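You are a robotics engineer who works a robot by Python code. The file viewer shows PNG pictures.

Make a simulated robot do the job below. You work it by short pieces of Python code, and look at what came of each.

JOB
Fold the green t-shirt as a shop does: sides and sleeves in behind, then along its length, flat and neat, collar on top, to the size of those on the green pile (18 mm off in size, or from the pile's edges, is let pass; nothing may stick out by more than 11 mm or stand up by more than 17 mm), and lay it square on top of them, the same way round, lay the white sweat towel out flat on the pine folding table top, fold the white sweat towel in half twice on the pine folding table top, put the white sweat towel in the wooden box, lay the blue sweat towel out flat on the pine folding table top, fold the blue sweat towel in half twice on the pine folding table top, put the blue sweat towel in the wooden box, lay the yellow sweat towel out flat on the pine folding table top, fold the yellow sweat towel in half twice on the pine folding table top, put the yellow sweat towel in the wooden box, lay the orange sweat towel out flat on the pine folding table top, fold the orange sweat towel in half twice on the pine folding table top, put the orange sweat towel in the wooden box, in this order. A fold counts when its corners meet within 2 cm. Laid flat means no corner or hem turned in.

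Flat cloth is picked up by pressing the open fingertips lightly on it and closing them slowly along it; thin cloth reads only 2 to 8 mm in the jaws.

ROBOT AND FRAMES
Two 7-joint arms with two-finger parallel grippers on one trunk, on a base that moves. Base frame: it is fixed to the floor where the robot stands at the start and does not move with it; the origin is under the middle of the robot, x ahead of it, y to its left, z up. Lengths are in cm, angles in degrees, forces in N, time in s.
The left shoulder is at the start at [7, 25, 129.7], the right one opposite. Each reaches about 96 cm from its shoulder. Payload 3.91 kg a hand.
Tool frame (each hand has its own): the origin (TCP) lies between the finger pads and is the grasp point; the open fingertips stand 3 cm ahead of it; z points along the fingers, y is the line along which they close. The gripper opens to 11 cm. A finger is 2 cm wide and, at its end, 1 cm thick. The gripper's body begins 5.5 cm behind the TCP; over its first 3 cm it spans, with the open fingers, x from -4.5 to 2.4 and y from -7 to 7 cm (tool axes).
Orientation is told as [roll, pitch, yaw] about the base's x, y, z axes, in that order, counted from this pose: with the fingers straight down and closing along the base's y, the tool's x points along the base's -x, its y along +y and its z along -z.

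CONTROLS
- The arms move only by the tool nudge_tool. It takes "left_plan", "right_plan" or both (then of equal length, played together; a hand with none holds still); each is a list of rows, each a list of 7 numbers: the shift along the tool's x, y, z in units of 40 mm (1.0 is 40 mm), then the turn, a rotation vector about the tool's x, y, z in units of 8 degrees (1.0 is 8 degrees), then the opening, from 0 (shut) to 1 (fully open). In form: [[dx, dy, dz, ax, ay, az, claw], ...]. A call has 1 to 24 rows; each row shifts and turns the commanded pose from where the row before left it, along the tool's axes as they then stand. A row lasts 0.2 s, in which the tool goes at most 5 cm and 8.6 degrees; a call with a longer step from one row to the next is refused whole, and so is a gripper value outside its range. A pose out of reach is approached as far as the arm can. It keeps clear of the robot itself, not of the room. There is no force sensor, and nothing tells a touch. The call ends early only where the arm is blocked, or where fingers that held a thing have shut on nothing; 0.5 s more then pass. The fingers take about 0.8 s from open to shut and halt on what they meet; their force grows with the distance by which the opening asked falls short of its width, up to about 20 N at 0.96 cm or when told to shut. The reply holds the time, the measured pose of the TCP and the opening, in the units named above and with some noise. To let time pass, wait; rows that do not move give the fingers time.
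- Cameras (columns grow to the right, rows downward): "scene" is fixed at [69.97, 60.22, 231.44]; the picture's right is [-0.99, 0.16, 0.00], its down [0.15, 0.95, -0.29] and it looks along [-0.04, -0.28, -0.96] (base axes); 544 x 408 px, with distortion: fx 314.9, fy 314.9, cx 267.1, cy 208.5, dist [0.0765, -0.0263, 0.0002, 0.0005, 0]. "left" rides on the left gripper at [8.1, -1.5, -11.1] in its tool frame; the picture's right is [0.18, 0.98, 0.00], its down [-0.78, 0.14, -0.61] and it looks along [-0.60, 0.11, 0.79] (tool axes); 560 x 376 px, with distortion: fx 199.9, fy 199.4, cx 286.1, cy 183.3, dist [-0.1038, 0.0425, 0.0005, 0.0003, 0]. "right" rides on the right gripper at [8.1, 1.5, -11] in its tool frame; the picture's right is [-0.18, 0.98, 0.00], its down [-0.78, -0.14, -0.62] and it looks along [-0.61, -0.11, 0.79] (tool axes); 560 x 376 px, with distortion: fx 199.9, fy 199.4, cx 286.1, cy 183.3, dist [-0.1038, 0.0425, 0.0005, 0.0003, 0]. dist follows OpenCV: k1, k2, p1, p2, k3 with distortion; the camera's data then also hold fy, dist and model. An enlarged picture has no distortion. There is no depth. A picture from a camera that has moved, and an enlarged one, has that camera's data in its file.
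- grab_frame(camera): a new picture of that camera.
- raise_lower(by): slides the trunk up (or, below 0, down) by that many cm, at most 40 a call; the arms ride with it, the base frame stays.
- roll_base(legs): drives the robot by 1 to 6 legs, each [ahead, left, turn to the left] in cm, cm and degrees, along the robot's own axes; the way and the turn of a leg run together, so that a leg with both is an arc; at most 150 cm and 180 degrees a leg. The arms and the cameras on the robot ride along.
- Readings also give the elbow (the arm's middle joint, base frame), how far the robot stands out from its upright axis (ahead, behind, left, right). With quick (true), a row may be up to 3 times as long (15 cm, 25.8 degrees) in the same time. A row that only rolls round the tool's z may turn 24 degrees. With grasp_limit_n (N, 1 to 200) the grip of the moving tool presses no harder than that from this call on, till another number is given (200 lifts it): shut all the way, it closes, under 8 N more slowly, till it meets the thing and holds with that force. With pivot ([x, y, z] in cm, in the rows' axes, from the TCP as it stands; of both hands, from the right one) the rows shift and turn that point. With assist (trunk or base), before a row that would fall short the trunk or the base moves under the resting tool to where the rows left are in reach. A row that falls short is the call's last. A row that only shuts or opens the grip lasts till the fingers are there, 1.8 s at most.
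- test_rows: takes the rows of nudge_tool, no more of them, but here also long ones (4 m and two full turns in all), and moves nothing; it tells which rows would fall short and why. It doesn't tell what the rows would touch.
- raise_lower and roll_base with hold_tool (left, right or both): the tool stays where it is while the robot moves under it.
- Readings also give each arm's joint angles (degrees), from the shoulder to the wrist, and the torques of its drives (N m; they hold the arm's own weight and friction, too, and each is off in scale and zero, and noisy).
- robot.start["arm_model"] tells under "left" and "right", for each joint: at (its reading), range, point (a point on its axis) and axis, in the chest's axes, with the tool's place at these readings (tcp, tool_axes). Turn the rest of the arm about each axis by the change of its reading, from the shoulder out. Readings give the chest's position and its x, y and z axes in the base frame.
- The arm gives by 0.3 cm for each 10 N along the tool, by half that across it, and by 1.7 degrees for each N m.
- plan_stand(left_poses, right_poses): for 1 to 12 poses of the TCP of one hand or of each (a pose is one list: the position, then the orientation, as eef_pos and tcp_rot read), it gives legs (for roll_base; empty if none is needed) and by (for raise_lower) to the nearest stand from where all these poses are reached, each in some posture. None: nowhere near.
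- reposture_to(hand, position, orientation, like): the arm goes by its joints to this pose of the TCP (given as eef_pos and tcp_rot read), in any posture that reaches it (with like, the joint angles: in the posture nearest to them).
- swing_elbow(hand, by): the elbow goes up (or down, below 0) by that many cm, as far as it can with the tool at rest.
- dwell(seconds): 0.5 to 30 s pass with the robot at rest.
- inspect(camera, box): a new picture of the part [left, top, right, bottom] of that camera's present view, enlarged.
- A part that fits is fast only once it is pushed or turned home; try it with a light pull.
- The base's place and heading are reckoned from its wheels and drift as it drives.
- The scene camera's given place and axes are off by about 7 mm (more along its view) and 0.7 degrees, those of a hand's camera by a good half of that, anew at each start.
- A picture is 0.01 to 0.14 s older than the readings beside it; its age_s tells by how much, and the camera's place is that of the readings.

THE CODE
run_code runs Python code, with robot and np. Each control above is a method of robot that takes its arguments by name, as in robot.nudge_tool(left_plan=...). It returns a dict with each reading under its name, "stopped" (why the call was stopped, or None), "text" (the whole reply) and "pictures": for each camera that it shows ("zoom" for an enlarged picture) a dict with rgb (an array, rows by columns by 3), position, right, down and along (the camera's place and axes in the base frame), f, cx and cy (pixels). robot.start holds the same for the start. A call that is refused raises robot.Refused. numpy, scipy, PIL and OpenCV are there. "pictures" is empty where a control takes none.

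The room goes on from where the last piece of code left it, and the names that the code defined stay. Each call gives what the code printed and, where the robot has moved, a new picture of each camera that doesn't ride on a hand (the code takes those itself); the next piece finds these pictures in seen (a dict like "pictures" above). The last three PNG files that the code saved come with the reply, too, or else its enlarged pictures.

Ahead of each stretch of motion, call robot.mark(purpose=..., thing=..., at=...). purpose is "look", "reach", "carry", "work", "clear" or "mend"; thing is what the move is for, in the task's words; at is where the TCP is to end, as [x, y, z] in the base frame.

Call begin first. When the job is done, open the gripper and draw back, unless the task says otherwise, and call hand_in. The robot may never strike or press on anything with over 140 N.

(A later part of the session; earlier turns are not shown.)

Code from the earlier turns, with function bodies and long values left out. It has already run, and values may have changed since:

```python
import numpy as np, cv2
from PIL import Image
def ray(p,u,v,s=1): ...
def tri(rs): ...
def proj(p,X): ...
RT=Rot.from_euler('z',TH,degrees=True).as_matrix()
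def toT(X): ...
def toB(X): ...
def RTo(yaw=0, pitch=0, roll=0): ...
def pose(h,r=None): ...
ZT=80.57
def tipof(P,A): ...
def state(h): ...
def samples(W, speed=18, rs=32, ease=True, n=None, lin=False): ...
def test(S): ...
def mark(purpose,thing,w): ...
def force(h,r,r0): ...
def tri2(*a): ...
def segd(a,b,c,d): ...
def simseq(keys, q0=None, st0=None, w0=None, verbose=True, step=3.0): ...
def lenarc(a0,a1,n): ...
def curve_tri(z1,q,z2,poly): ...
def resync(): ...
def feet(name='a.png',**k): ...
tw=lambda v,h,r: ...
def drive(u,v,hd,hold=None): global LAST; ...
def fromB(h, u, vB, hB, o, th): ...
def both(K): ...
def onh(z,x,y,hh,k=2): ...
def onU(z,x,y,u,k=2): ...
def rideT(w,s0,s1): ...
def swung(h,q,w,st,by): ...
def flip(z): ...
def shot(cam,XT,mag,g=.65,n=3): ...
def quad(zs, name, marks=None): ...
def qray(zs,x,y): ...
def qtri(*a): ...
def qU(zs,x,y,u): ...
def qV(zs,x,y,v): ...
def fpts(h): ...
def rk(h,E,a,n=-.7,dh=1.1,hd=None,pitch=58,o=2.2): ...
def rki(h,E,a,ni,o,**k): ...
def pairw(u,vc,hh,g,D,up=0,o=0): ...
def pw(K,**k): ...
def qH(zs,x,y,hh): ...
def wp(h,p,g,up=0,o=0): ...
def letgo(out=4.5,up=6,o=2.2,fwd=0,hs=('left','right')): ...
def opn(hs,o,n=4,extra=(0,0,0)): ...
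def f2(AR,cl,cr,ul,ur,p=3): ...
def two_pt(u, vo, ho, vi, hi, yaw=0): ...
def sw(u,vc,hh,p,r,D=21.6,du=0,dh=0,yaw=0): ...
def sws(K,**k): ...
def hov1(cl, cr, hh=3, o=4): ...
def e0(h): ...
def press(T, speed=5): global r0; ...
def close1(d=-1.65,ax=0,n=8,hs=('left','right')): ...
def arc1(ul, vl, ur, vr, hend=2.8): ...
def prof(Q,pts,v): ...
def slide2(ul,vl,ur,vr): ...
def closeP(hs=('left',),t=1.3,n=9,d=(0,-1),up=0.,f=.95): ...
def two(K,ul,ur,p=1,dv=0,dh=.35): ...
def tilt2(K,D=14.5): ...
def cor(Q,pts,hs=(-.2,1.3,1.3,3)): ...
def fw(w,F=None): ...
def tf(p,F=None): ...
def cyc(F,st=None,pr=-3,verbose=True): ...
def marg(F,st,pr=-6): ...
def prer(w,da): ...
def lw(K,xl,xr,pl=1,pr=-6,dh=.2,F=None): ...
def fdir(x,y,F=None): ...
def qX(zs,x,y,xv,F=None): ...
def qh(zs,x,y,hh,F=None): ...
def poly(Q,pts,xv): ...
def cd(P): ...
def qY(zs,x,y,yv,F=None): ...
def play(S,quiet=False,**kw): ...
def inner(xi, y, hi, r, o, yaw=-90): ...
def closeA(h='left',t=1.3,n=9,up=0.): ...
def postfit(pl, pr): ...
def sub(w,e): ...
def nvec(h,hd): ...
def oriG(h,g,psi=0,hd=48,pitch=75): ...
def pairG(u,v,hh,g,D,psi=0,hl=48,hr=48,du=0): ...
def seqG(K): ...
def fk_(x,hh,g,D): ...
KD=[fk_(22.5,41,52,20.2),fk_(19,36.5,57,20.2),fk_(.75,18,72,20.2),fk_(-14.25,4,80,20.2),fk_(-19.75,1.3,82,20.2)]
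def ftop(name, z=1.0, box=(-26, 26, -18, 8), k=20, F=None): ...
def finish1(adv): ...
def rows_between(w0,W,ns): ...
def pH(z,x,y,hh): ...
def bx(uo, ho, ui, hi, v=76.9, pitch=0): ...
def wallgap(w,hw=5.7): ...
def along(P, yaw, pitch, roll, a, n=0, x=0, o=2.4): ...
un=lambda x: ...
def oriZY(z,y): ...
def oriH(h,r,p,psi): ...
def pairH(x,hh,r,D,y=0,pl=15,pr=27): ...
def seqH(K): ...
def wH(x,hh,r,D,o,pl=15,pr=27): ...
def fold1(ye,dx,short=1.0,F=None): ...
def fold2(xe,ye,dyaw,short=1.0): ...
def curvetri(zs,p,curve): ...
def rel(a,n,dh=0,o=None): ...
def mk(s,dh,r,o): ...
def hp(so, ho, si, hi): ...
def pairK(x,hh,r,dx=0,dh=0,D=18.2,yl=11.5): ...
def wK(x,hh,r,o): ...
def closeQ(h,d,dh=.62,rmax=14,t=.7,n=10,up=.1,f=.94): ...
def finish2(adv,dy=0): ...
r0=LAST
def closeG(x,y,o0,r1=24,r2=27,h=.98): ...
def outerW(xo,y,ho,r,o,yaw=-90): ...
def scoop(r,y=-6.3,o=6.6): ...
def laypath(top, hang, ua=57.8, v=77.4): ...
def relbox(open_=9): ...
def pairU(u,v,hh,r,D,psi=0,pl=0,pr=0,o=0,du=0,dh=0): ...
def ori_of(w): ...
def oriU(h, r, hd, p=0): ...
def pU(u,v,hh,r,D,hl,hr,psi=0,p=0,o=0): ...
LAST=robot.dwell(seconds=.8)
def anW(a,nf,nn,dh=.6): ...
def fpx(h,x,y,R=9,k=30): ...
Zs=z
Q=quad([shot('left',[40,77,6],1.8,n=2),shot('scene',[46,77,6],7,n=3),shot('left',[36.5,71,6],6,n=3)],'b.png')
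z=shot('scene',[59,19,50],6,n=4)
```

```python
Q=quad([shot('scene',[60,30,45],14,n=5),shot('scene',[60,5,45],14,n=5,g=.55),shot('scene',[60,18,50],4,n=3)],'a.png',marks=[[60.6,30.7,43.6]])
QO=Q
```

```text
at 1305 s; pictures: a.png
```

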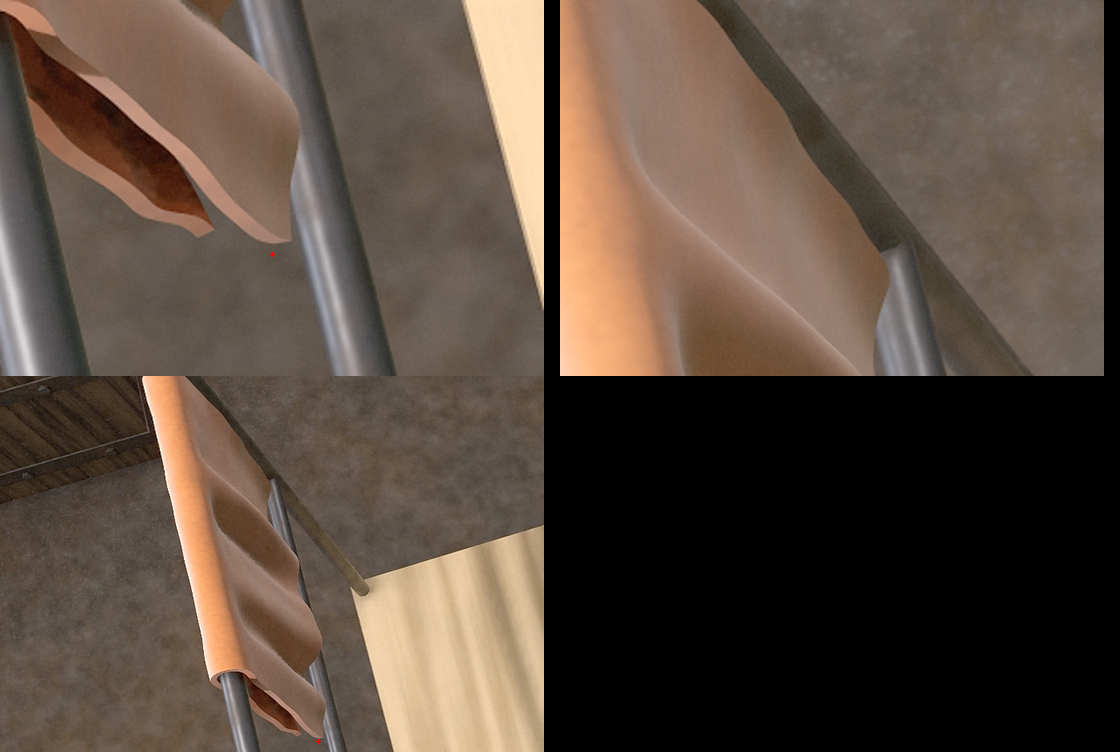

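```python
Lw=[[40.3,72,24,-88,11,2,7],[44,61,35,-79,38,0,5.5],[50,49.5,42,-71,64,0,4.6],[54.4,42.1,44.2,-68,75,0,4.4]]
Rw=[[30.5,-4.2,21,73,49,0,3.5],[36.5,-5,31,61,60,0,3.8],[43.5,-5,40,49,70,0,4.2],[49,-3,44.2,42,75,0,4.4]]
q,worst=simseq([(str(i),l,r,None) for i,(l,r) in enumerate(zip(Lw,Rw))]);assert worst<.5
S=samples({'left':Lw,'right':Rw},speed=18,rs=33);t=test(S);print(t[:300]);assert 'every row' in t
mark('reach','orange sweat towel',[60,28,44.2])
play(S)
Q=quad([shot('left',[60,29,44.5],3,n=3),shot('right',[60,6,44.5],3,n=3),shot('left',[60,25,46],1.6,n=2),shot('right',[60,10,46],1.6,n=2)],'a.png',marks=[[60.6,30.7,43.6]])
```

```text
0        err  0.0 gap  96 Lelv  75 L [ 75  51 -66  60  87 -92 -87] [  2  74 123] R [ 76  75 -96 115 115 -34 -50] [  0 -45 127]
1        err  0.0 gap  95 Lelv  74 L [ 77  46 -56  57 106 -95 -73] [  5  72 124] R [ 81  77 -91 114 120 -28 -42] [ -1 -45 128]
2        err  0.0 gap  89 Lelv  72 L [ 72  39 -46  59 118 -79 -63] [  8  69 121] R [ 89  74 -92 111 108 -19 -20] [  1 -44 129]
3        err  0.0 gap  80 Lelv  68 L [ 71  31 -43  57 119 -69 -62] [ 11  65 120] R [ 96  67 -96 106  81 -14  11] [  6 -42 131]
left 16 rows, max step 3.3 6.9
right 16 rows, max step 2.6 4.1
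every row is in reach
t 1309.0 chest z 129.44
  left tip [54.34 42.06 44.3 ] err [-0.04 -0.03  0.09] [-67.8  75.1  -0.6] open 4.62 q [ 71  32 -43  58 119 -69 -61] el [ 11  65 119] tq [23.5  2.4  9.   6.8  0.9  0.6 -0. ]
  right tip [49.12 -2.95 44.21] err [0.12 0.05 0.01] [41.6 74.9  0.4] open 4.36 q [ 98  67 -97 106  83 -14  10] el [  5 -42 132] tq [16.8 -1.7 11.7 -0.7 -0.   1.1  0. ]
at 1309 s; pictures: scene, a.png
```

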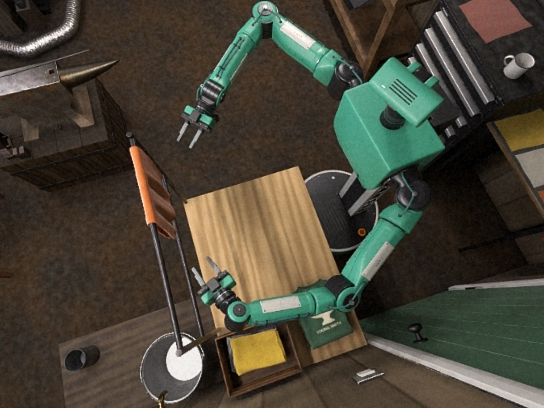

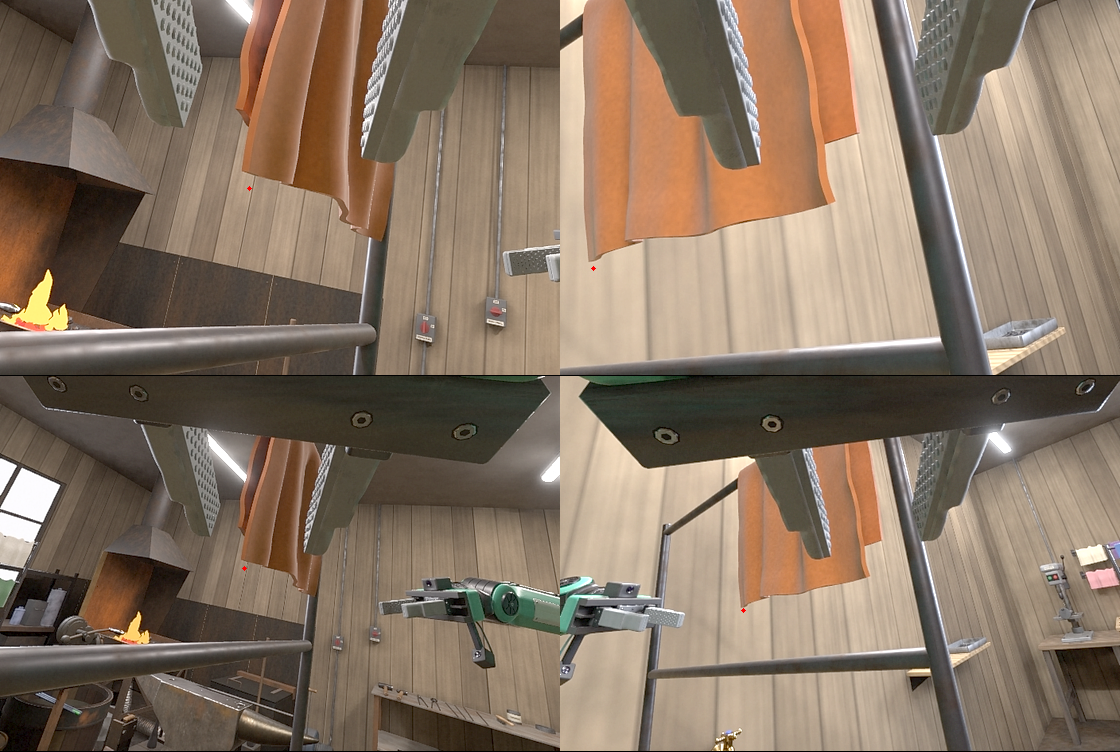

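```python
QL=Q
print('L',qtri((Q,(246,173)),(QO,(283,241))),qtri((Q,(246,173)),(Q,(595,261))),qtri((Q,(246,173)),(QO,(283,241)),(Q,(595,261))))
print('Lback',qtri((Q,(240,107)),(QO,(200,235))),qtri((Q,(248,126)),(QO,(214,231))))
print('Lcrest',qtri((Q,(293,185)),(QO,(299,140))))
print('R',qtri((Q,(833,202)),(Q,(382,238))),qtri((Q,(833,202)),(Q,(360,236))))
for hh in(43.6,44,44.4): print(hh,qH(Q,833,202,hh),qH(QO,889,275,hh),qH(QO,880,250,hh))
for u in(59,60,61,62): print(u,qU(Q,833,202,u),qU(Q,857,134,u+2))
Q=quad([shot('left',[60,29,44.5],6,n=4),shot('right',[60,6,44.5],6,n=4),shot('left',[60,8,44.5],6,n=4),shot('right',[59,25,44],6,n=4)],'a.png')
```

```text
L (array([60.47, 30.82, 44.24]), array([0.37, 0.37])) (array([60.86, 30.9 , 44.18]), array([0.1, 0.1])) (array([60.59, 30.7 , 44.14]), array([0.35, 0.43, 0.18]))
Lback (array([61.53, 30.98, 47.55]), array([0.33, 0.33])) (array([61.23, 30.65, 46.69]), array([0.14, 0.14]))
Lcrest (array([59.24, 28.38, 44.35]), array([0.07, 0.07]))
R (array([60.06,  6.67, 43.81]), array([0.37, 0.37])) (array([61.57,  7.86, 43.81]), array([0.16, 0.16]))
43.6 [61.27  7.59 43.6 ] [59.34  6.5  43.6 ] [59.41  5.75 43.6 ]
44 [64.18  9.94 44.  ] [59.26  6.7  44.  ] [59.33  5.95 44.  ]
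44.4 [67.08 12.3  44.4 ] [59.18  6.9  44.4 ] [59.25  6.15 44.4 ]
59 [59.    5.74 43.29] [61.    5.   46.57]
60 [60.    6.55 43.42] [62.    5.71 46.84]
61 [61.    7.37 43.56] [63.    6.43 47.1 ]
62 [62.    8.18 43.7 ] [64.    7.14 47.36]
at 1309 s; pictures: a.png
```

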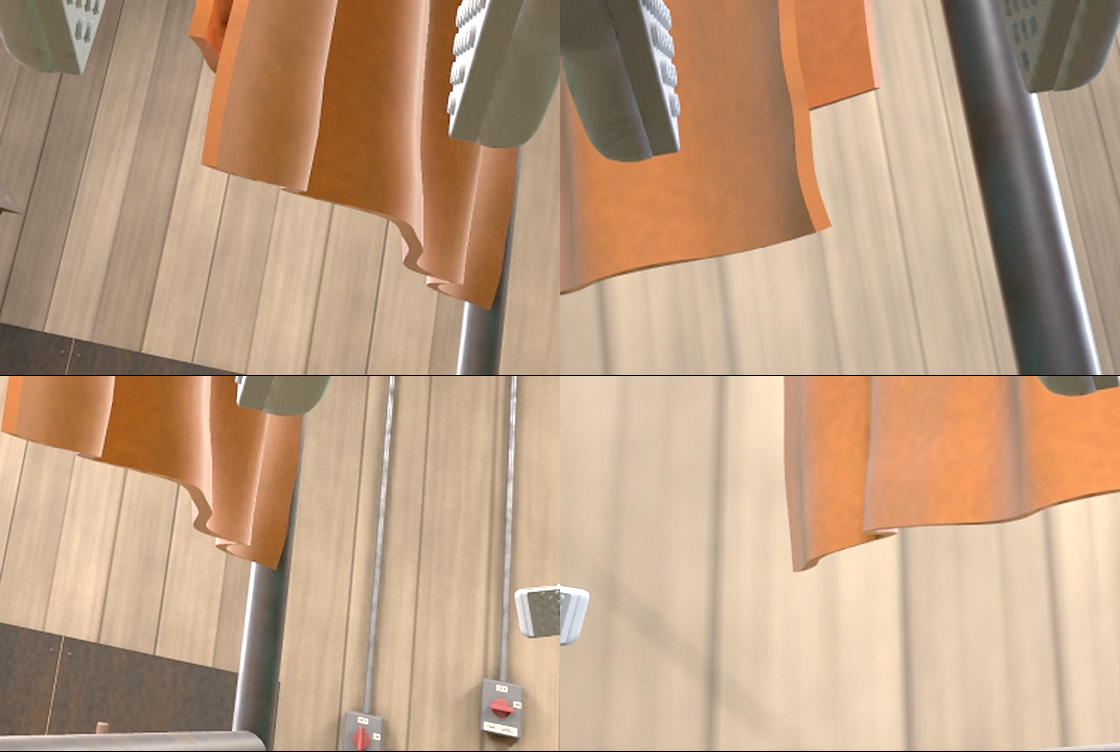

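```python
EL=np.array([60.6,30.8,44.2]);ER=np.array([60,6.55,43.5])
kl=dict(hd=-68,pitch=75,dh=.4);kr=dict(hd=42,pitch=75,dh=.5)
wl=rk('left',EL,-4.2,n=-1.05,o=5.1,**kl);wr=rk('right',ER,-4.5,n=-.9,o=4.0,**kr)
QR=Q
play(samples({'left':[wl],'right':[wr]},speed=10))
Q=quad([shot('left',[60,29.5,44.8],4,n=3),shot('right',[60,6.5,44.5],4,n=3),shot('left',[60,25,46],1.8,n=2),shot('right',[60,6,44],1.8,n=2)],'a.png',marks=[EL,ER])
```

```text
t 1311.5 chest z 129.51
  left tip [57.89 34.26 44.72] err [-0.14 -0.03  0.11] [-67.5  75.1  -0.9] open 4.91 q [ 74  23 -46  52 117 -64 -61] el [ 14  60 121] tq [24.2  1.4  8.6  7.6  0.8  0.8  0.1]
  right tip [56.24  4.23 44.  ] err [0.18 0.03 0.01] [40.8 74.8  0.8] open 4.05 q [ 95  52 -95  94  73 -14  20] el [ 13 -35 132] tq [22.  -0.7 11.6 -0.5  0.   0.9  0. ]
at 1312 s; pictures: scene, a.png
```

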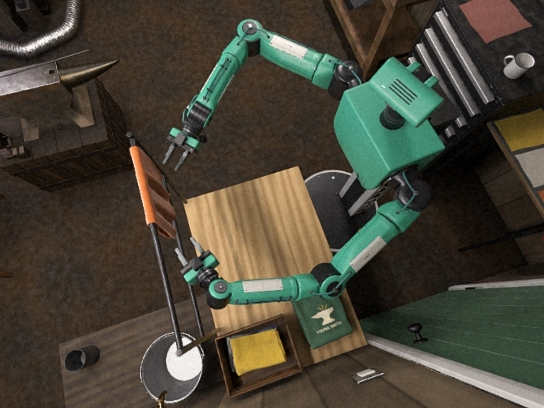

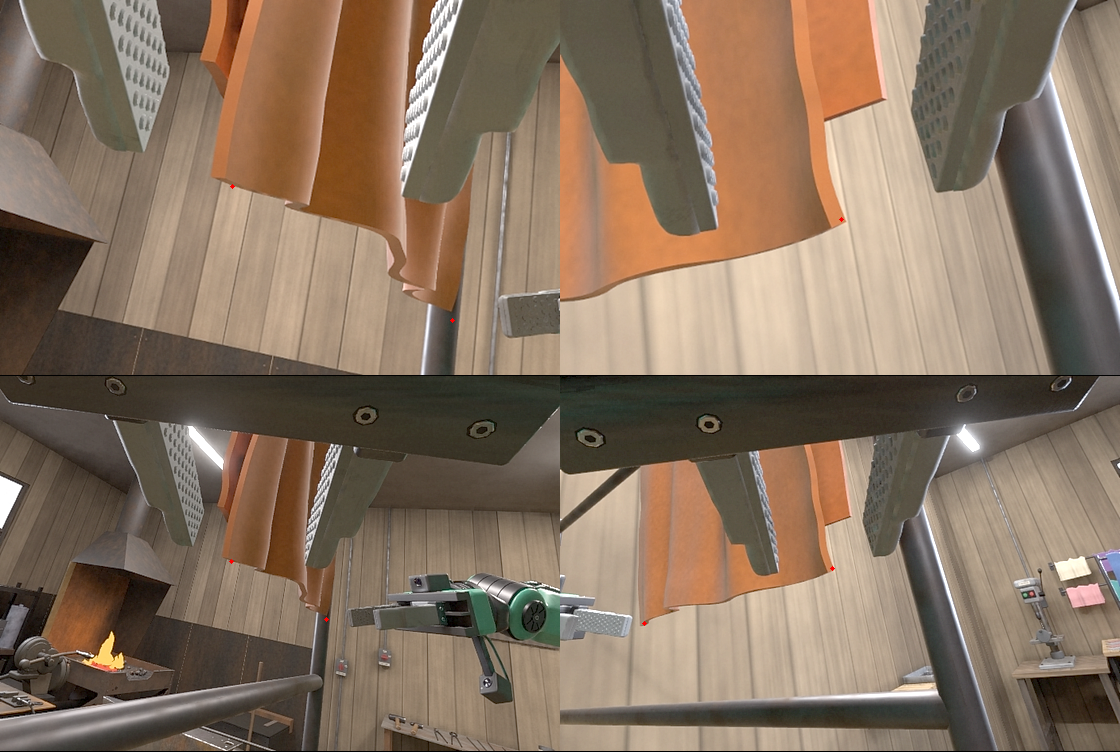

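```python
print('L',qtri((Q,(218,178)),(QR,(207,166))),qtri((Q,(218,178)),(QR,(207,166)),(QO,(283,241))))
print('Lback',qtri((Q,(205,60)),(QR,(193,37))))
print('R',qtri((Q,(837,225)),(QR,(823,229))),qtri((Q,(837,225)),(QR,(823,229)),(Q,(450,310))))
print('Rback',qtri((Q,(885,99)),(QR,(879,88))))
def plan(zs,p):
    o,d=qray(zs,*p);o=toT(o);d=d@RT;return o[:2],d[:2]/np.linalg.norm(d[:2])
for nm,pa,pb in(('post centre',(1067,300),(1042,300)),('post left edge',(1022,300),(1003,300))):
    (o1,d1),(o2,d2)=plan(Q,pa),plan(QR,pb);t=np.linalg.solve(np.c_[d1,-d2],o2-o1);print(nm,(o1+t[0]*d1).round(2))
o1,d1=plan(Q,(1022,300));o2,d2=plan(Q,(1113,300));ang=np.arccos(d1@d2);print('dist by width',.85/np.sin(ang/2),(o1+(d1+d2)/np.linalg.norm(d1+d2)*.85/np.sin(ang/2)).round(2))
```

```text
L (array([60.71, 31.38, 44.26]), array([0.01, 0.01])) (array([60.63, 30.94, 44.3 ]), array([0.3 , 0.28, 0.57]))
Lback (array([61.28, 32.32, 47.11]), array([0.01, 0.01]))
R (array([60.45,  7.05, 43.5 ]), array([0.01, 0.01])) (array([60.14,  6.84, 43.61]), array([0.19, 0.15, 0.34]))
Rback (array([62.69,  6.08, 47.06]), array([0., 0.]))
post centre [61.79  2.03]
post left edge [62.01  3.2 ]
dist by width 17.01276168306341 [59.5   1.13]
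at 1312 s; pictures: none, as the robot has not moved
```

```python
EL=np.array([60.68,31.15,44.28]);ER=np.array([60.33,6.95,43.53])
kl=dict(hd=-68,pitch=75,dh=.35);kr=dict(hd=42,pitch=75,dh=.5)
def anH(h,a,nf,nn):
    w=np.array(rk(h,EL if h=='left' else ER,a,n=(nf+nn)/2,o=max(nf-nn,0),**(kl if h=='left' else kr)),float);w[:3]-=E0[h];return w
E0={h:e0(h) for h in('left','right')};print(E0)
Lw=[anH('left',-1.5,1.5,-3.6),anH('left',3.1,1.5,-3.6)];Rw=[anH('right',-1.5,.9,-2.9),anH('right',2.9,.9,-2.9)]
play(samples({'left':Lw,'right':Rw},speed=7))
print([round(float(force(h,LAST,r0)),1) for h in('left','right')])
Q=quad([shot('left',[60,30,44.8],4,n=3),shot('right',[60.5,7.5,44.3],4,n=3),shot('scene',[60,30,45],14,n=4),shot('scene',[60,5,45],14,n=4,g=.55)],'a.png',marks=[EL,ER])
```

```text
{'left': array([-0.14, -0.03,  0.11]), 'right': array([0.18, 0.03, 0.01])}
t 1313.8 chest z 129.5
  left tip [60.89 27.86 44.63] err [-0.1  -0.05  0.11] [-67.4  75.1  -1. ] open 4.91 q [ 77  14 -46  43 114 -63 -63] el [ 17  54 122] tq [25.2  0.   7.1  7.1  0.8  0.6 -0. ]
  right tip [61.87  9.58 44.01] err [ 0.23 -0.01  0.01] [40.7 74.8  1. ] open 3.74 q [ 96  41 -97  81  80 -13  15] el [ 18 -29 132] tq [24.6 -1.8 11.7 -1.2  0.   0.9  0.1]
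[-8.5, -10.9]
at 1314 s; pictures: scene, a.png
```

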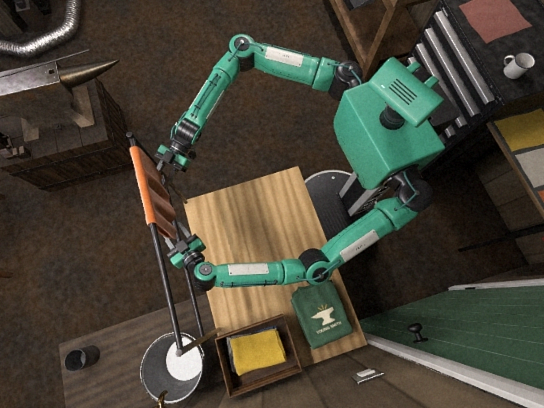

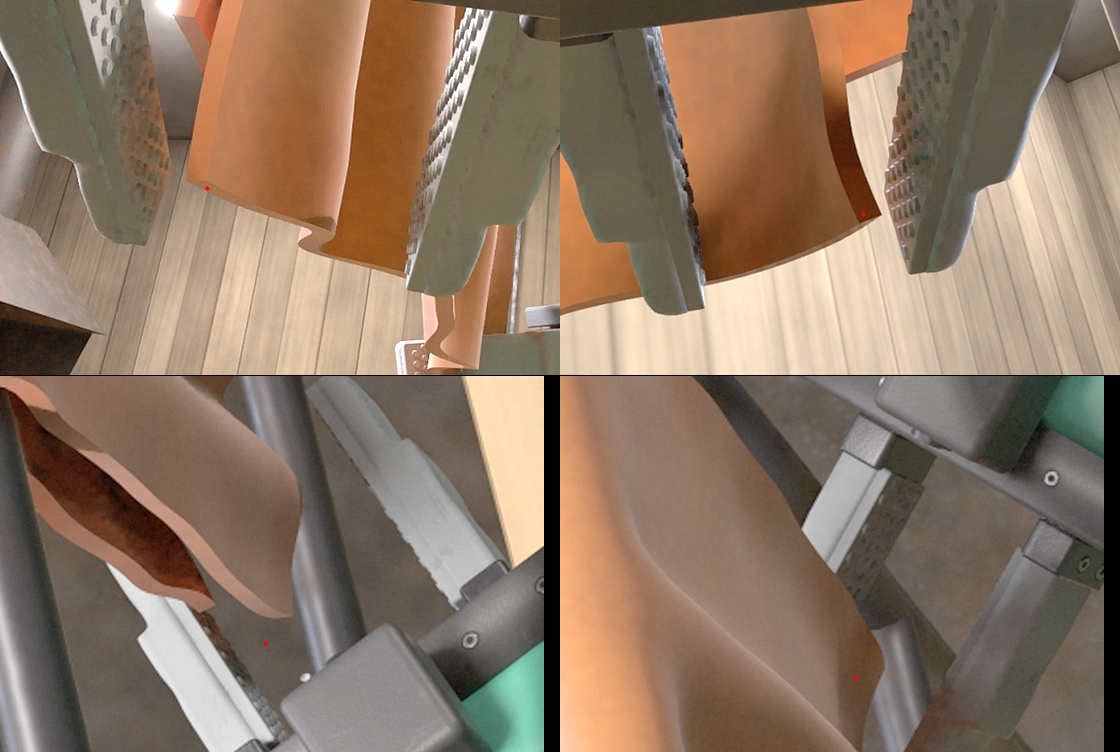

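```python
SL=np.array([anH('left',*k) for k in [(3.1,.7,-3.2),(3.1,0.1,-2.9),(2.8,-.5,-2.7),(2.45,-1.1,-2.55),(2.25,-1.65,-2.45),(2.15,-2.05,-2.35),(2.1,-2.3,-2.3),(2.1,-2.3,-2.3)]])
SR=np.array([anH('right',*k) for k in [(2.9,.45,-2.55),(2.9,0.05,-2.25),(2.85,-.35,-2.0),(2.8,-.7,-1.8),(2.75,-1.0,-1.65),(2.7,-1.3,-1.55),(2.7,-1.5,-1.5),(2.7,-1.5,-1.5)]])
play({'left':SL,'right':SR})
pl=state('left')[:3];pr=state('right')[:3]
Q=quad([shot('left',pl+[-.6,1.4,.3],4,n=3),shot('right',pr+[-1,-1,.3],4,n=3),shot('scene',pl+[-.6,1.4,.3],14,n=4),shot('scene',pr+[-1,-1,.3],14,n=4,g=.55)],'a.png')
```

```text
t 1316.2 chest z 129.58
  left tip [59.31 28.36 44.69] err [-0.15 -0.01  0.17] [-67.5  75.1  -0.8] open 0.33 q [ 76  17 -48  50 115 -61 -60] el [ 16  56 121] tq [24.7  0.1  7.8  7.2  0.8  0.8  0. ]
  right tip [61.27  9.82 44.02] err [ 0.12 -0.01  0.02] [41.3 74.8  0.6] open 0.31 q [ 95  42 -96  82  77 -13  18] el [ 18 -30 132] tq [24.2 -0.6 11.5 -1.1  0.   0.9  0. ]
at 1316 s; pictures: scene, a.png
```

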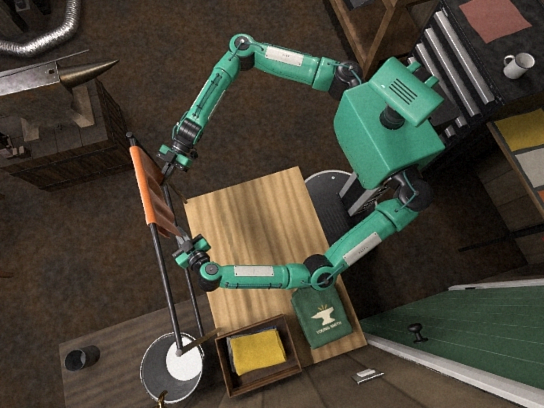

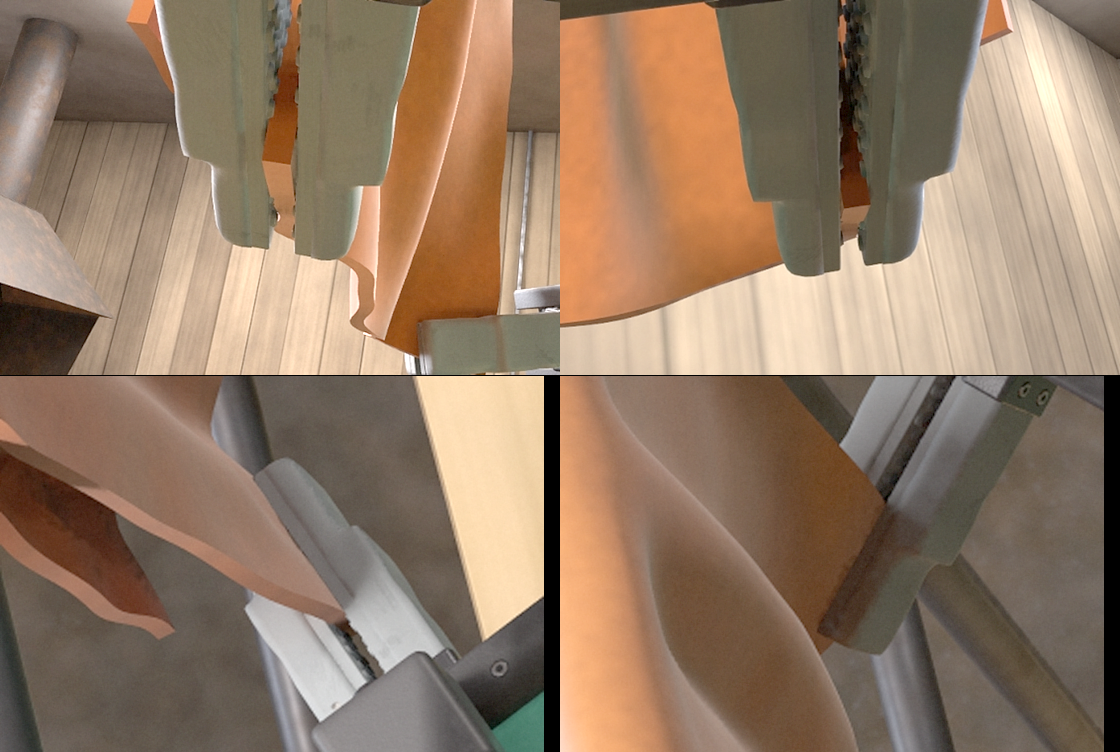

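```python
a=qH(Q,255,475,45.6);b=qH(Q,345,620,46.65);print(a,b,np.linalg.norm(a-b))
a=qH(Q,822,630,45.0);b=qH(Q,885,503,45.9);print(a,b,np.linalg.norm(a-b))
for h,px in(('left',(278,160)),('right',(855,205))):
    w=state(h);A=RTo(*w[3:6]);o,d=qray(Q,*px);o=toT(o)-[0,0,ZT];d=d@RT;P=tipof(*pose(h))-[0,0,ZT]
    for xx in(.6,1.0,1.4):
        t=(xx-(o-P)@A[:,0])/(d@A[:,0]);print(h,xx,((o+t*d-P)@A).round(2))
```

```text
[58.58 27.04 45.6 ] [57.14 31.47 46.65] 4.775039266854251
[60.72 10.08 45.  ] [58.27  7.62 45.9 ] 3.5866558240232607
left 0.6 [ 0.6   0.06 -2.73]
left 1.0 [ 1.   -0.01 -3.35]
left 1.4 [ 1.4  -0.09 -3.97]
right 0.6 [ 0.6  -0.21 -1.48]
right 1.0 [ 1.   -0.12 -2.17]
right 1.4 [ 1.4  -0.04 -2.87]
at 1316 s; pictures: none, as the robot has not moved
```

```python
D=19.4
KPo=[(57,19.1,45.5,0,19.1,2,62,42),(52,19.1,48.5,5,D,0,54,45),(44,19.3,53,20,D,0,49,47),(33,19.8,59,40,D),(22,21,63,50,D)]
KHo=[(30,20,58,50,D,-5),(42,17.5,50,50,D,-11),fk_(23.2,44,50,D)]
KDo=[(*k[:4],D,k[5]) for k in KD]
L,R=seqG(KPo+KHo+KDo);print(L[:2].round(1),R[:2].round(1))
q,worst=simseq([(str(i),l,r,None) for i,(l,r) in enumerate(zip(L,R))])
```

```text
[[ 56.7  28.6  45.5 -60.   75.    0.    0. ]
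 [ 52.   28.8  48.5 -41.6  71.6 -12.9   0. ]] [[57.3  9.6 45.5 44.  75.  -0.   0. ]
 [52.   9.4 48.5 34.5 71.1 11.   0. ]]
0        err  0.0 gap  52 Lelv  61 L [ 73  25 -52  67 108 -49 -45] [ 14  61 120] R [ 96  46 -95  89  74 -15  21] [ 16 -32 132]
1        err  0.0 gap  52 Lelv  65 L [ 76  32 -58  82  99 -44 -20] [ 11  65 122] R [100  50 -94  98  77 -22  25] [ 14 -34 134]
2        err  0.0 gap  51 Lelv  69 L [ 85  39 -62  95  95 -53  10] [  9  69 128] R [108  53 -92 106  96 -38  26] [ 12 -36 137]
3        err  0.0 gap  51 Lelv  71 L [ 95  43 -60 102 108 -70  30] [  7  71 133] R [117  54 -87 110 114 -56  37] [ 10 -37 141]
4        err  0.0 gap  51 Lelv  73 L [100  48 -56 110 120 -77  45] [  4  73 136] R [125  55 -83 117 124 -62  53] [  7 -37 144]
5        err  0.0 gap  51 Lelv  72 L [ 94  41 -59  98 117 -77  30] [  8  70 133] R [120  55 -88 114 116 -58  50] [  9 -37 142]
6        err  0.0 gap  51 Lelv  69 L [ 89  27 -63  73 114 -79   7] [ 14  62 130] R [111  54 -94 105 110 -51  43] [ 11 -36 138]
7        err  0.0 gap  51 Lelv  60 L [ 88  14 -64  47 114 -83 -11] [ 18  54 129] R [104  51 -96  96 108 -46  39] [ 13 -35 136]
8        err  0.0 gap  51 Lelv  55 L [ 86  15 -65  49 114 -83 -11] [ 18  55 128] R [102  52 -97  97 107 -44  39] [ 13 -35 135]
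9        err  0.0 gap  51 Lelv  58 L [ 81  20 -66  58 114 -82  -6] [ 16  58 125] R [ 99  53 -99 103 106 -42  43] [ 13 -36 133]
10       err  0.0 gap  51 Lelv  68 L [ 62  39 -72  89 113 -74   4] [  6  68 115] R [  86   55 -112  122   78  -24   74] [ 12 -37 127]
11       err  0.0 gap  51 Lelv  73 L [ 47  49 -78  99 109 -65   1] [ -3  73 111] R [  53   50 -105  124   35  -24  101] [  9 -35 113]
12       err  0.0 gap  51 Lelv  75 L [ 42  53 -80 103 107 -62   0] [ -6  75 111] R [  43   48 -102  124   25  -27  106] [  6 -34 109]
at 1316 s; pictures: none, as the robot has not moved
```

```python
L1,R1=seqG(KPo)
S=samples({'left':L1,'right':R1},speed=16);t=test(S);print(t[:300]);assert 'every row' in t
mark('carry','orange sweat towel',L1[-1])
play(S)
z=shot('scene',[35,20,40],2.2,n=1);Image.fromarray(z['show']).save('a.png')
```

```text
left 20 rows, max step 3.3 5.5
right 20 rows, max step 3.2 5.5
every row is in reach
t 1321.5 chest z 129.51
  left tip [21.8  30.96 63.05] err [-0.19  0.28  0.04] [-12.9  29.5 -41.1] open 0.33 q [101  48 -55 111 120 -77  45] el [  4  74 136] tq [15.1 -1.4  8.8 -3.9 -0.   1.1  0.2]
  right tip [22.17 11.46 63.22] err [0.17 0.16 0.22] [12.3 28.9 41. ] open 0.31 q [125  55 -82 117 124 -63  53] el [  7 -37 144] tq [13.8 -4.8  8.5 -6.2  0.1  0.7  0. ]
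at 1322 s; pictures: scene, a.png
```

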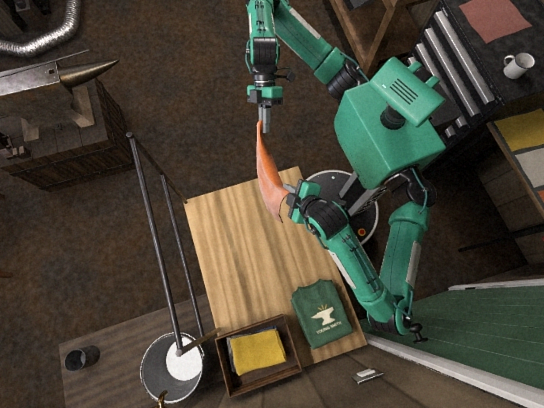

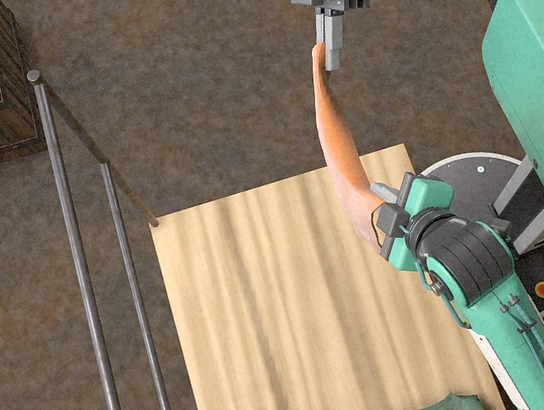

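```python
L1,R1=seqG(KHo)
mark('carry','orange sweat towel',L1[-1])
play(samples({'left':L1,'right':R1},speed=16))
robot.dwell(seconds=1.5)
z1=shot('scene',[49,15,20],4,n=1);z2=shot('left',[49,15,15],1.3,n=1);z3=shot('right',[49,15,15],1.3,n=1);z4=shot('scene',[49,15,20],4,n=1)
Q=quad([z1,z2,z3,z4],'a.png')
```

```text
t 1325.9 chest z 129.51
  left tip [51.72 24.78 44.14] err [-0.2  -0.09  0.14] [-27.9  29.3 -40.7] open 0.33 q [ 88  15 -64  49 113 -83 -10] el [ 18  55 129] tq [24.7 -0.   9.   4.2  0.7  0.6  0. ]
  right tip [47.03  6.15 44.02] err [0.12 0.02 0.02] [-2.7 29.  40.9] open 0.31 q [105  52 -96  96 108 -46  39] el [ 13 -35 136] tq [20.5 -3.5 11.4 -1.8  0.2  0.9  0.2]
at 1328 s; pictures: scene, a.png
```

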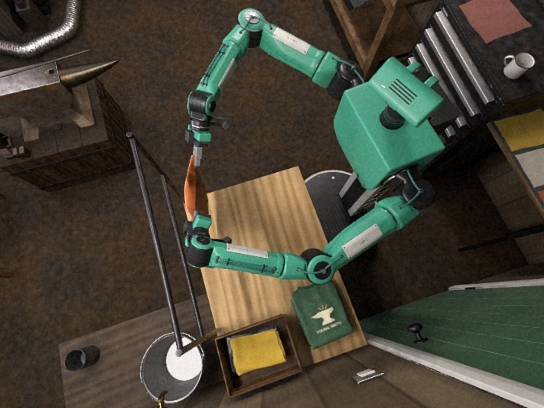

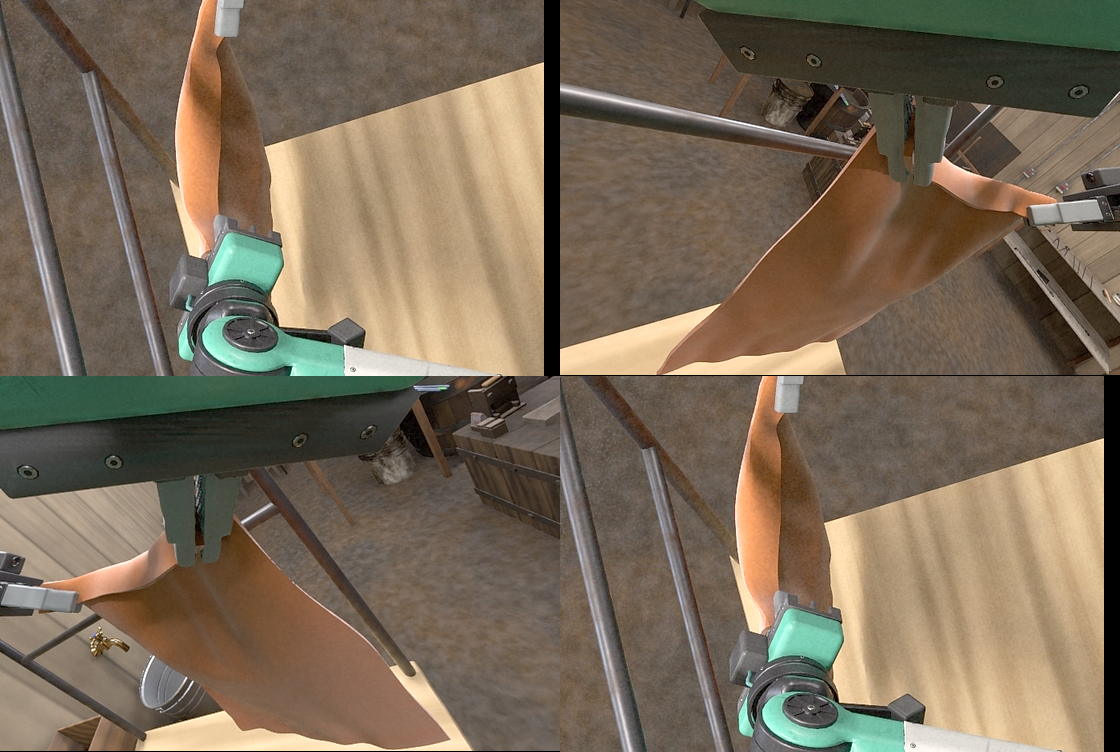

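```python
L1,R1=seqG(KDo)
mark('carry','orange sweat towel',L1[-1])
play(samples({'left':L1,'right':R1},speed=15))
ftop('a.png',z=0,box=(-26,26,-18,18))
```

```text
t 1334.2 chest z 129.47
  left tip [10.29 36.02  1.29] err [-0.13  0.03 -0.01] [-26.6  -2.  -47.5] open 0.33 q [ 42  54 -80 104 107 -62   0] el [ -6  75 111] tq [12.2  7.7  8.8  6.7  0.6  0.1  0.1]
  right tip [ 5.44 17.5   1.55] err [0.04 0.25 0.25] [-4.  -2.4 47.4] open 0.31 q [  42   48 -100  125   28  -28  104] el [  5 -34 108] tq [11.   5.5  5.9  7.4  0.2  0.9  0.1]
at 1334 s; pictures: scene, a.png
```

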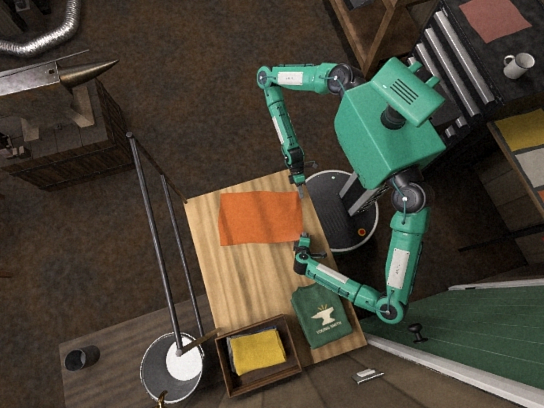

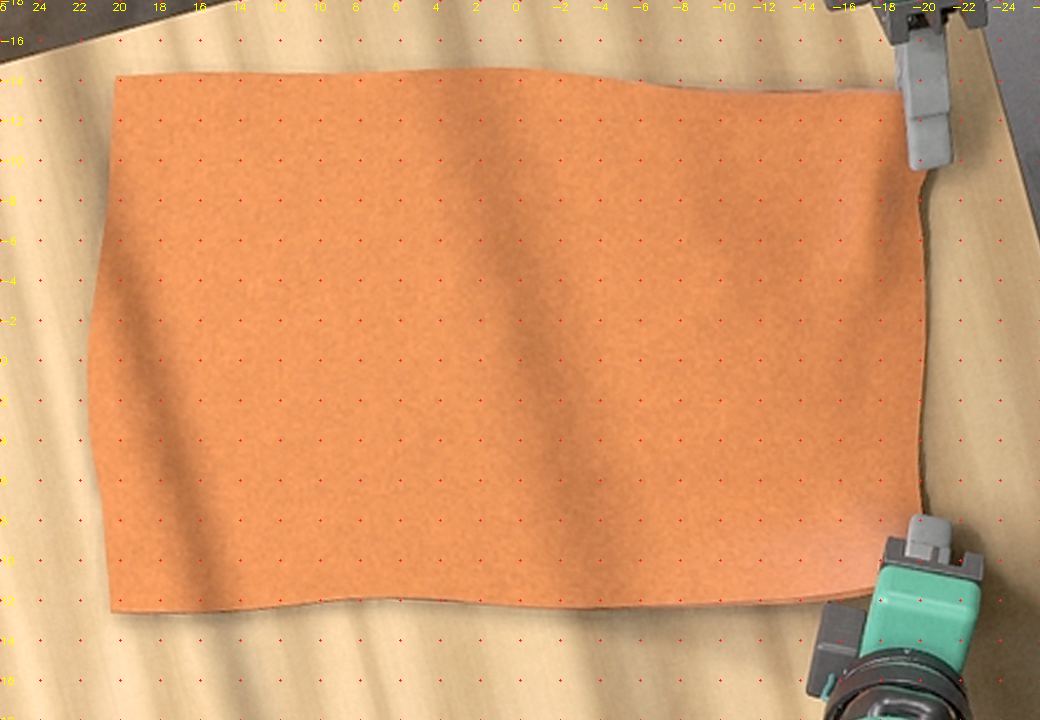

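```python
mark('clear','orange sweat towel',state('left'))
play(letgo(out=4.8,up=4.5,o=2.6,fwd=1.5),quiet=True)
Lw=[fw([-18.3,15,8,-6,0,-30,3.2]),fw([-18,12.8,6.5,-2,1,-12,3.7]),fw([-17.9,12,3.5,0,2,-3,4])]
Rw=[fw([-9,-10,10.5,7,1,30,3.2]),fw([9,4,9.5,2,4,8,3.7]),fw([17.4,10.9,3.6,0,6,-3,4])]
S=samples({'left':Lw,'right':Rw},speed=18);t=test(S);print(t[:300]);assert 'every row' in t
mark('reach','orange sweat towel',Lw[-1])
play(S)
ftop('a.png',z=0,box=(-26,26,-18,18));feet('b.png',zc=0)
```

```text
left 16 rows, max step 0.9 6.0
right 16 rows, max step 3.6 5.8
every row is in reach
t 1340.7 chest z 129.57
  left tip [12.72 37.87  3.52] err [-0.09  0.17  0.02] [-15.3   2.1  -3.4] open 3.92 q [ 52  49 -88 124  54 -78  56] el [ -1  73 113] tq [12.5  5.2  8.2  6.8 -0.1  0.2  0.1]
  right tip [46.68 27.7   3.68] err [0.07 0.17 0.08] [-15.1   5.7  -2.9] open 3.83 q [  74   -7 -101   38   80  -72   69] el [ 21   3 118] tq [26.8 -2.3  6.4  0.1  0.1  0.   0.1]
at 1341 s; pictures: scene, a.png, b.png
```

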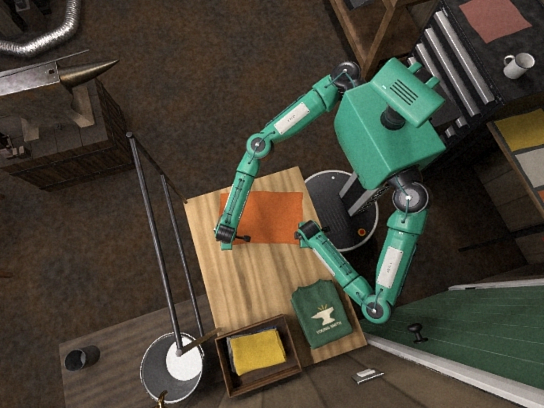

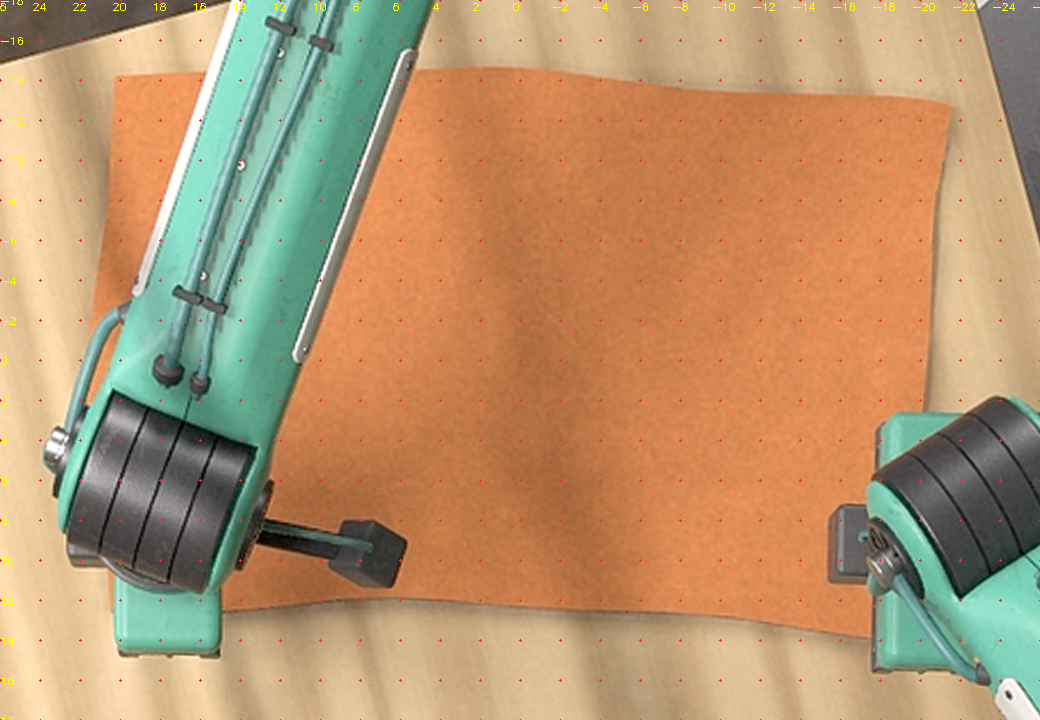

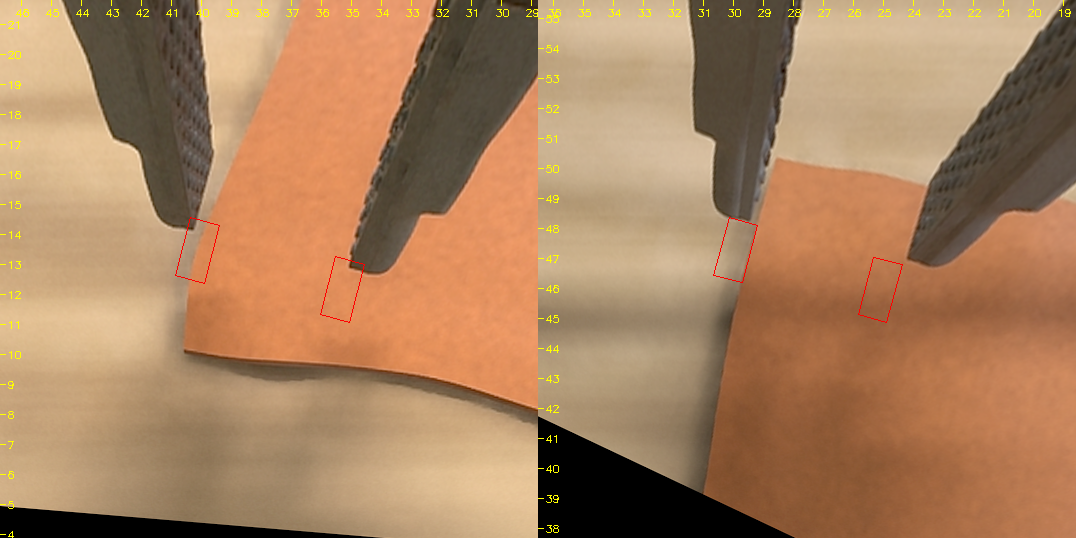

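```python
print('L corner',fpx('left',184,351),'edge',fpx('left',200,245),fpx('left',189,290),'hem',fpx('left',300,363),fpx('left',400,373),fpx('left',530,405))
print('R corner',fpx('right',777,158),'edge',fpx('right',744,270),fpx('right',757,228),'hem',fpx('right',860,171),fpx('right',925,185))
```

```text
L corner [-21.25  14.07] edge [-17.7   14.47] [-19.24  14.44] hem [-20.64  10.23] [-20.09   6.93] [-20.     2.46]
R corner [20.74 12.86] edge [16.85 12.96] [18.31 12.9 ] hem [21.04 10.08] [21.15  7.87]
at 1341 s; pictures: none, as the robot has not moved
```

```python
T1={'left':fw([-17.95,12.65,-.22,0,2,-3,4]),'right':fw([17.35,11.15,-.27,0,7,-3,4])}
print(test({h:np.array([T1[h]]) for h in T1})[:200])
mark('reach','orange sweat towel',T1['left'])
press(T1)
closeP(('left','right'),t=.35,n=9,d=fdir(0,-1),up=.1,f=.92)
Q=quad([shot('left',state('left')[:3]+[0,0,.5],4,n=2),shot('right',state('right')[:3]+[0,0,.5],4,n=2),shot('left',state('left')[:3],1.8,n=2),shot('right',state('right')[:3],1.8,n=2)],'a.png')
print(tf(state('left')),tf(state('right')))
```

```text
left 1 rows, max step 3.8 0.0
right 1 rows, max step 3.9 1.0
every row is in reach
{'left': (4.7, [12.92, 38.26, -0.12]), 'right': (1.7, [46.55, 27.79, -0.4])}
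{'left': (0.51, 2.4), 'right': (0.64, 1.2)}
[-17.82  10.83  -0.27] [17.33  9.29 -0.38]
at 1349 s; pictures: scene, a.png
```

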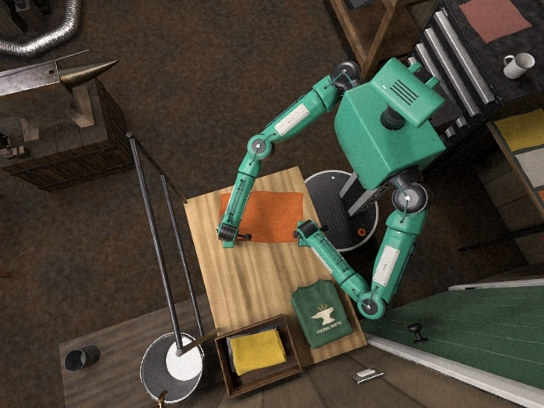

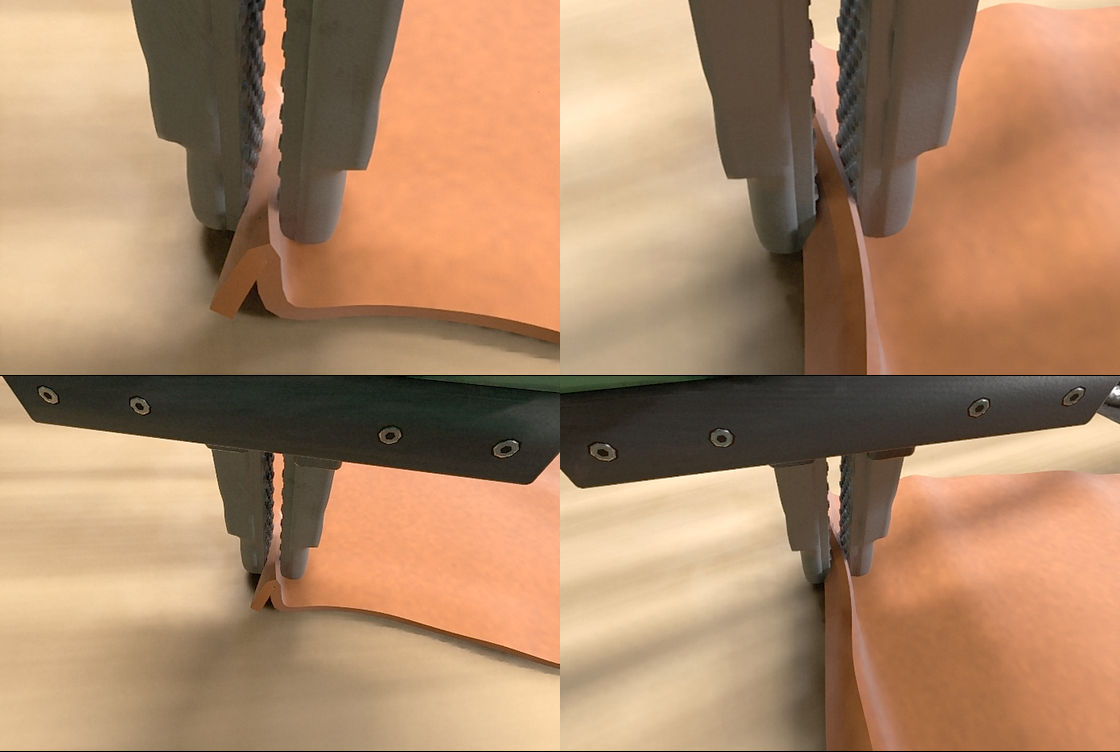

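```python
YE={'left':-9.05,'right':-10.3}
W=fold1(YE,{'left':-.9,'right':-.9})
S=samples(W,speed=12,rs=25);t=test(S);print(t[:200]);assert 'every row' in t
mark('work','orange sweat towel',W['left'][-1])
play(S)
ftop('a.png',z=.3,box=(-26,26,-18,8));feet('b.png',zc=0)
z1=shot('left',fw([-20,-1,.3])[:3],2.5,n=3);z2=shot('right',fw([19,-4,.3])[:3],1.6,n=3)
Q=quad([z1,z2],'c.png')
print(tf(state('left')),tf(state('right')))
```

```text
left 14 rows, max step 2.5 5.1
right 14 rows, max step 2.5 5.1
every row is in reach
t 1353.4 chest z 129.57
  left tip [ 6.64 18.67  1.95] err [-0.2   0.12  0.06] [-15.5   1.9  35.6] open 0.44 q [  68   -9 -121  102   67 -105  102] el [ 16  38 114] tq [13.8 -4.5  9.3  5.   0.5 -0.8 -0. ]
  right tip [40.45  8.4   2.04] err [-0.01  0.14  0.05] [-15.3   2.6  35.8] open 0.62 q [ 63  42 -93  86  88 -35  56] el [ 14 -30 115] tq [21.9  4.3 10.2  2.3  0.1  0.7  0.1]
[-18.72  -8.05   1.9 ] [16.43 -9.3   2.  ]
at 1354 s; pictures: scene, a.png, b.png, c.png
```

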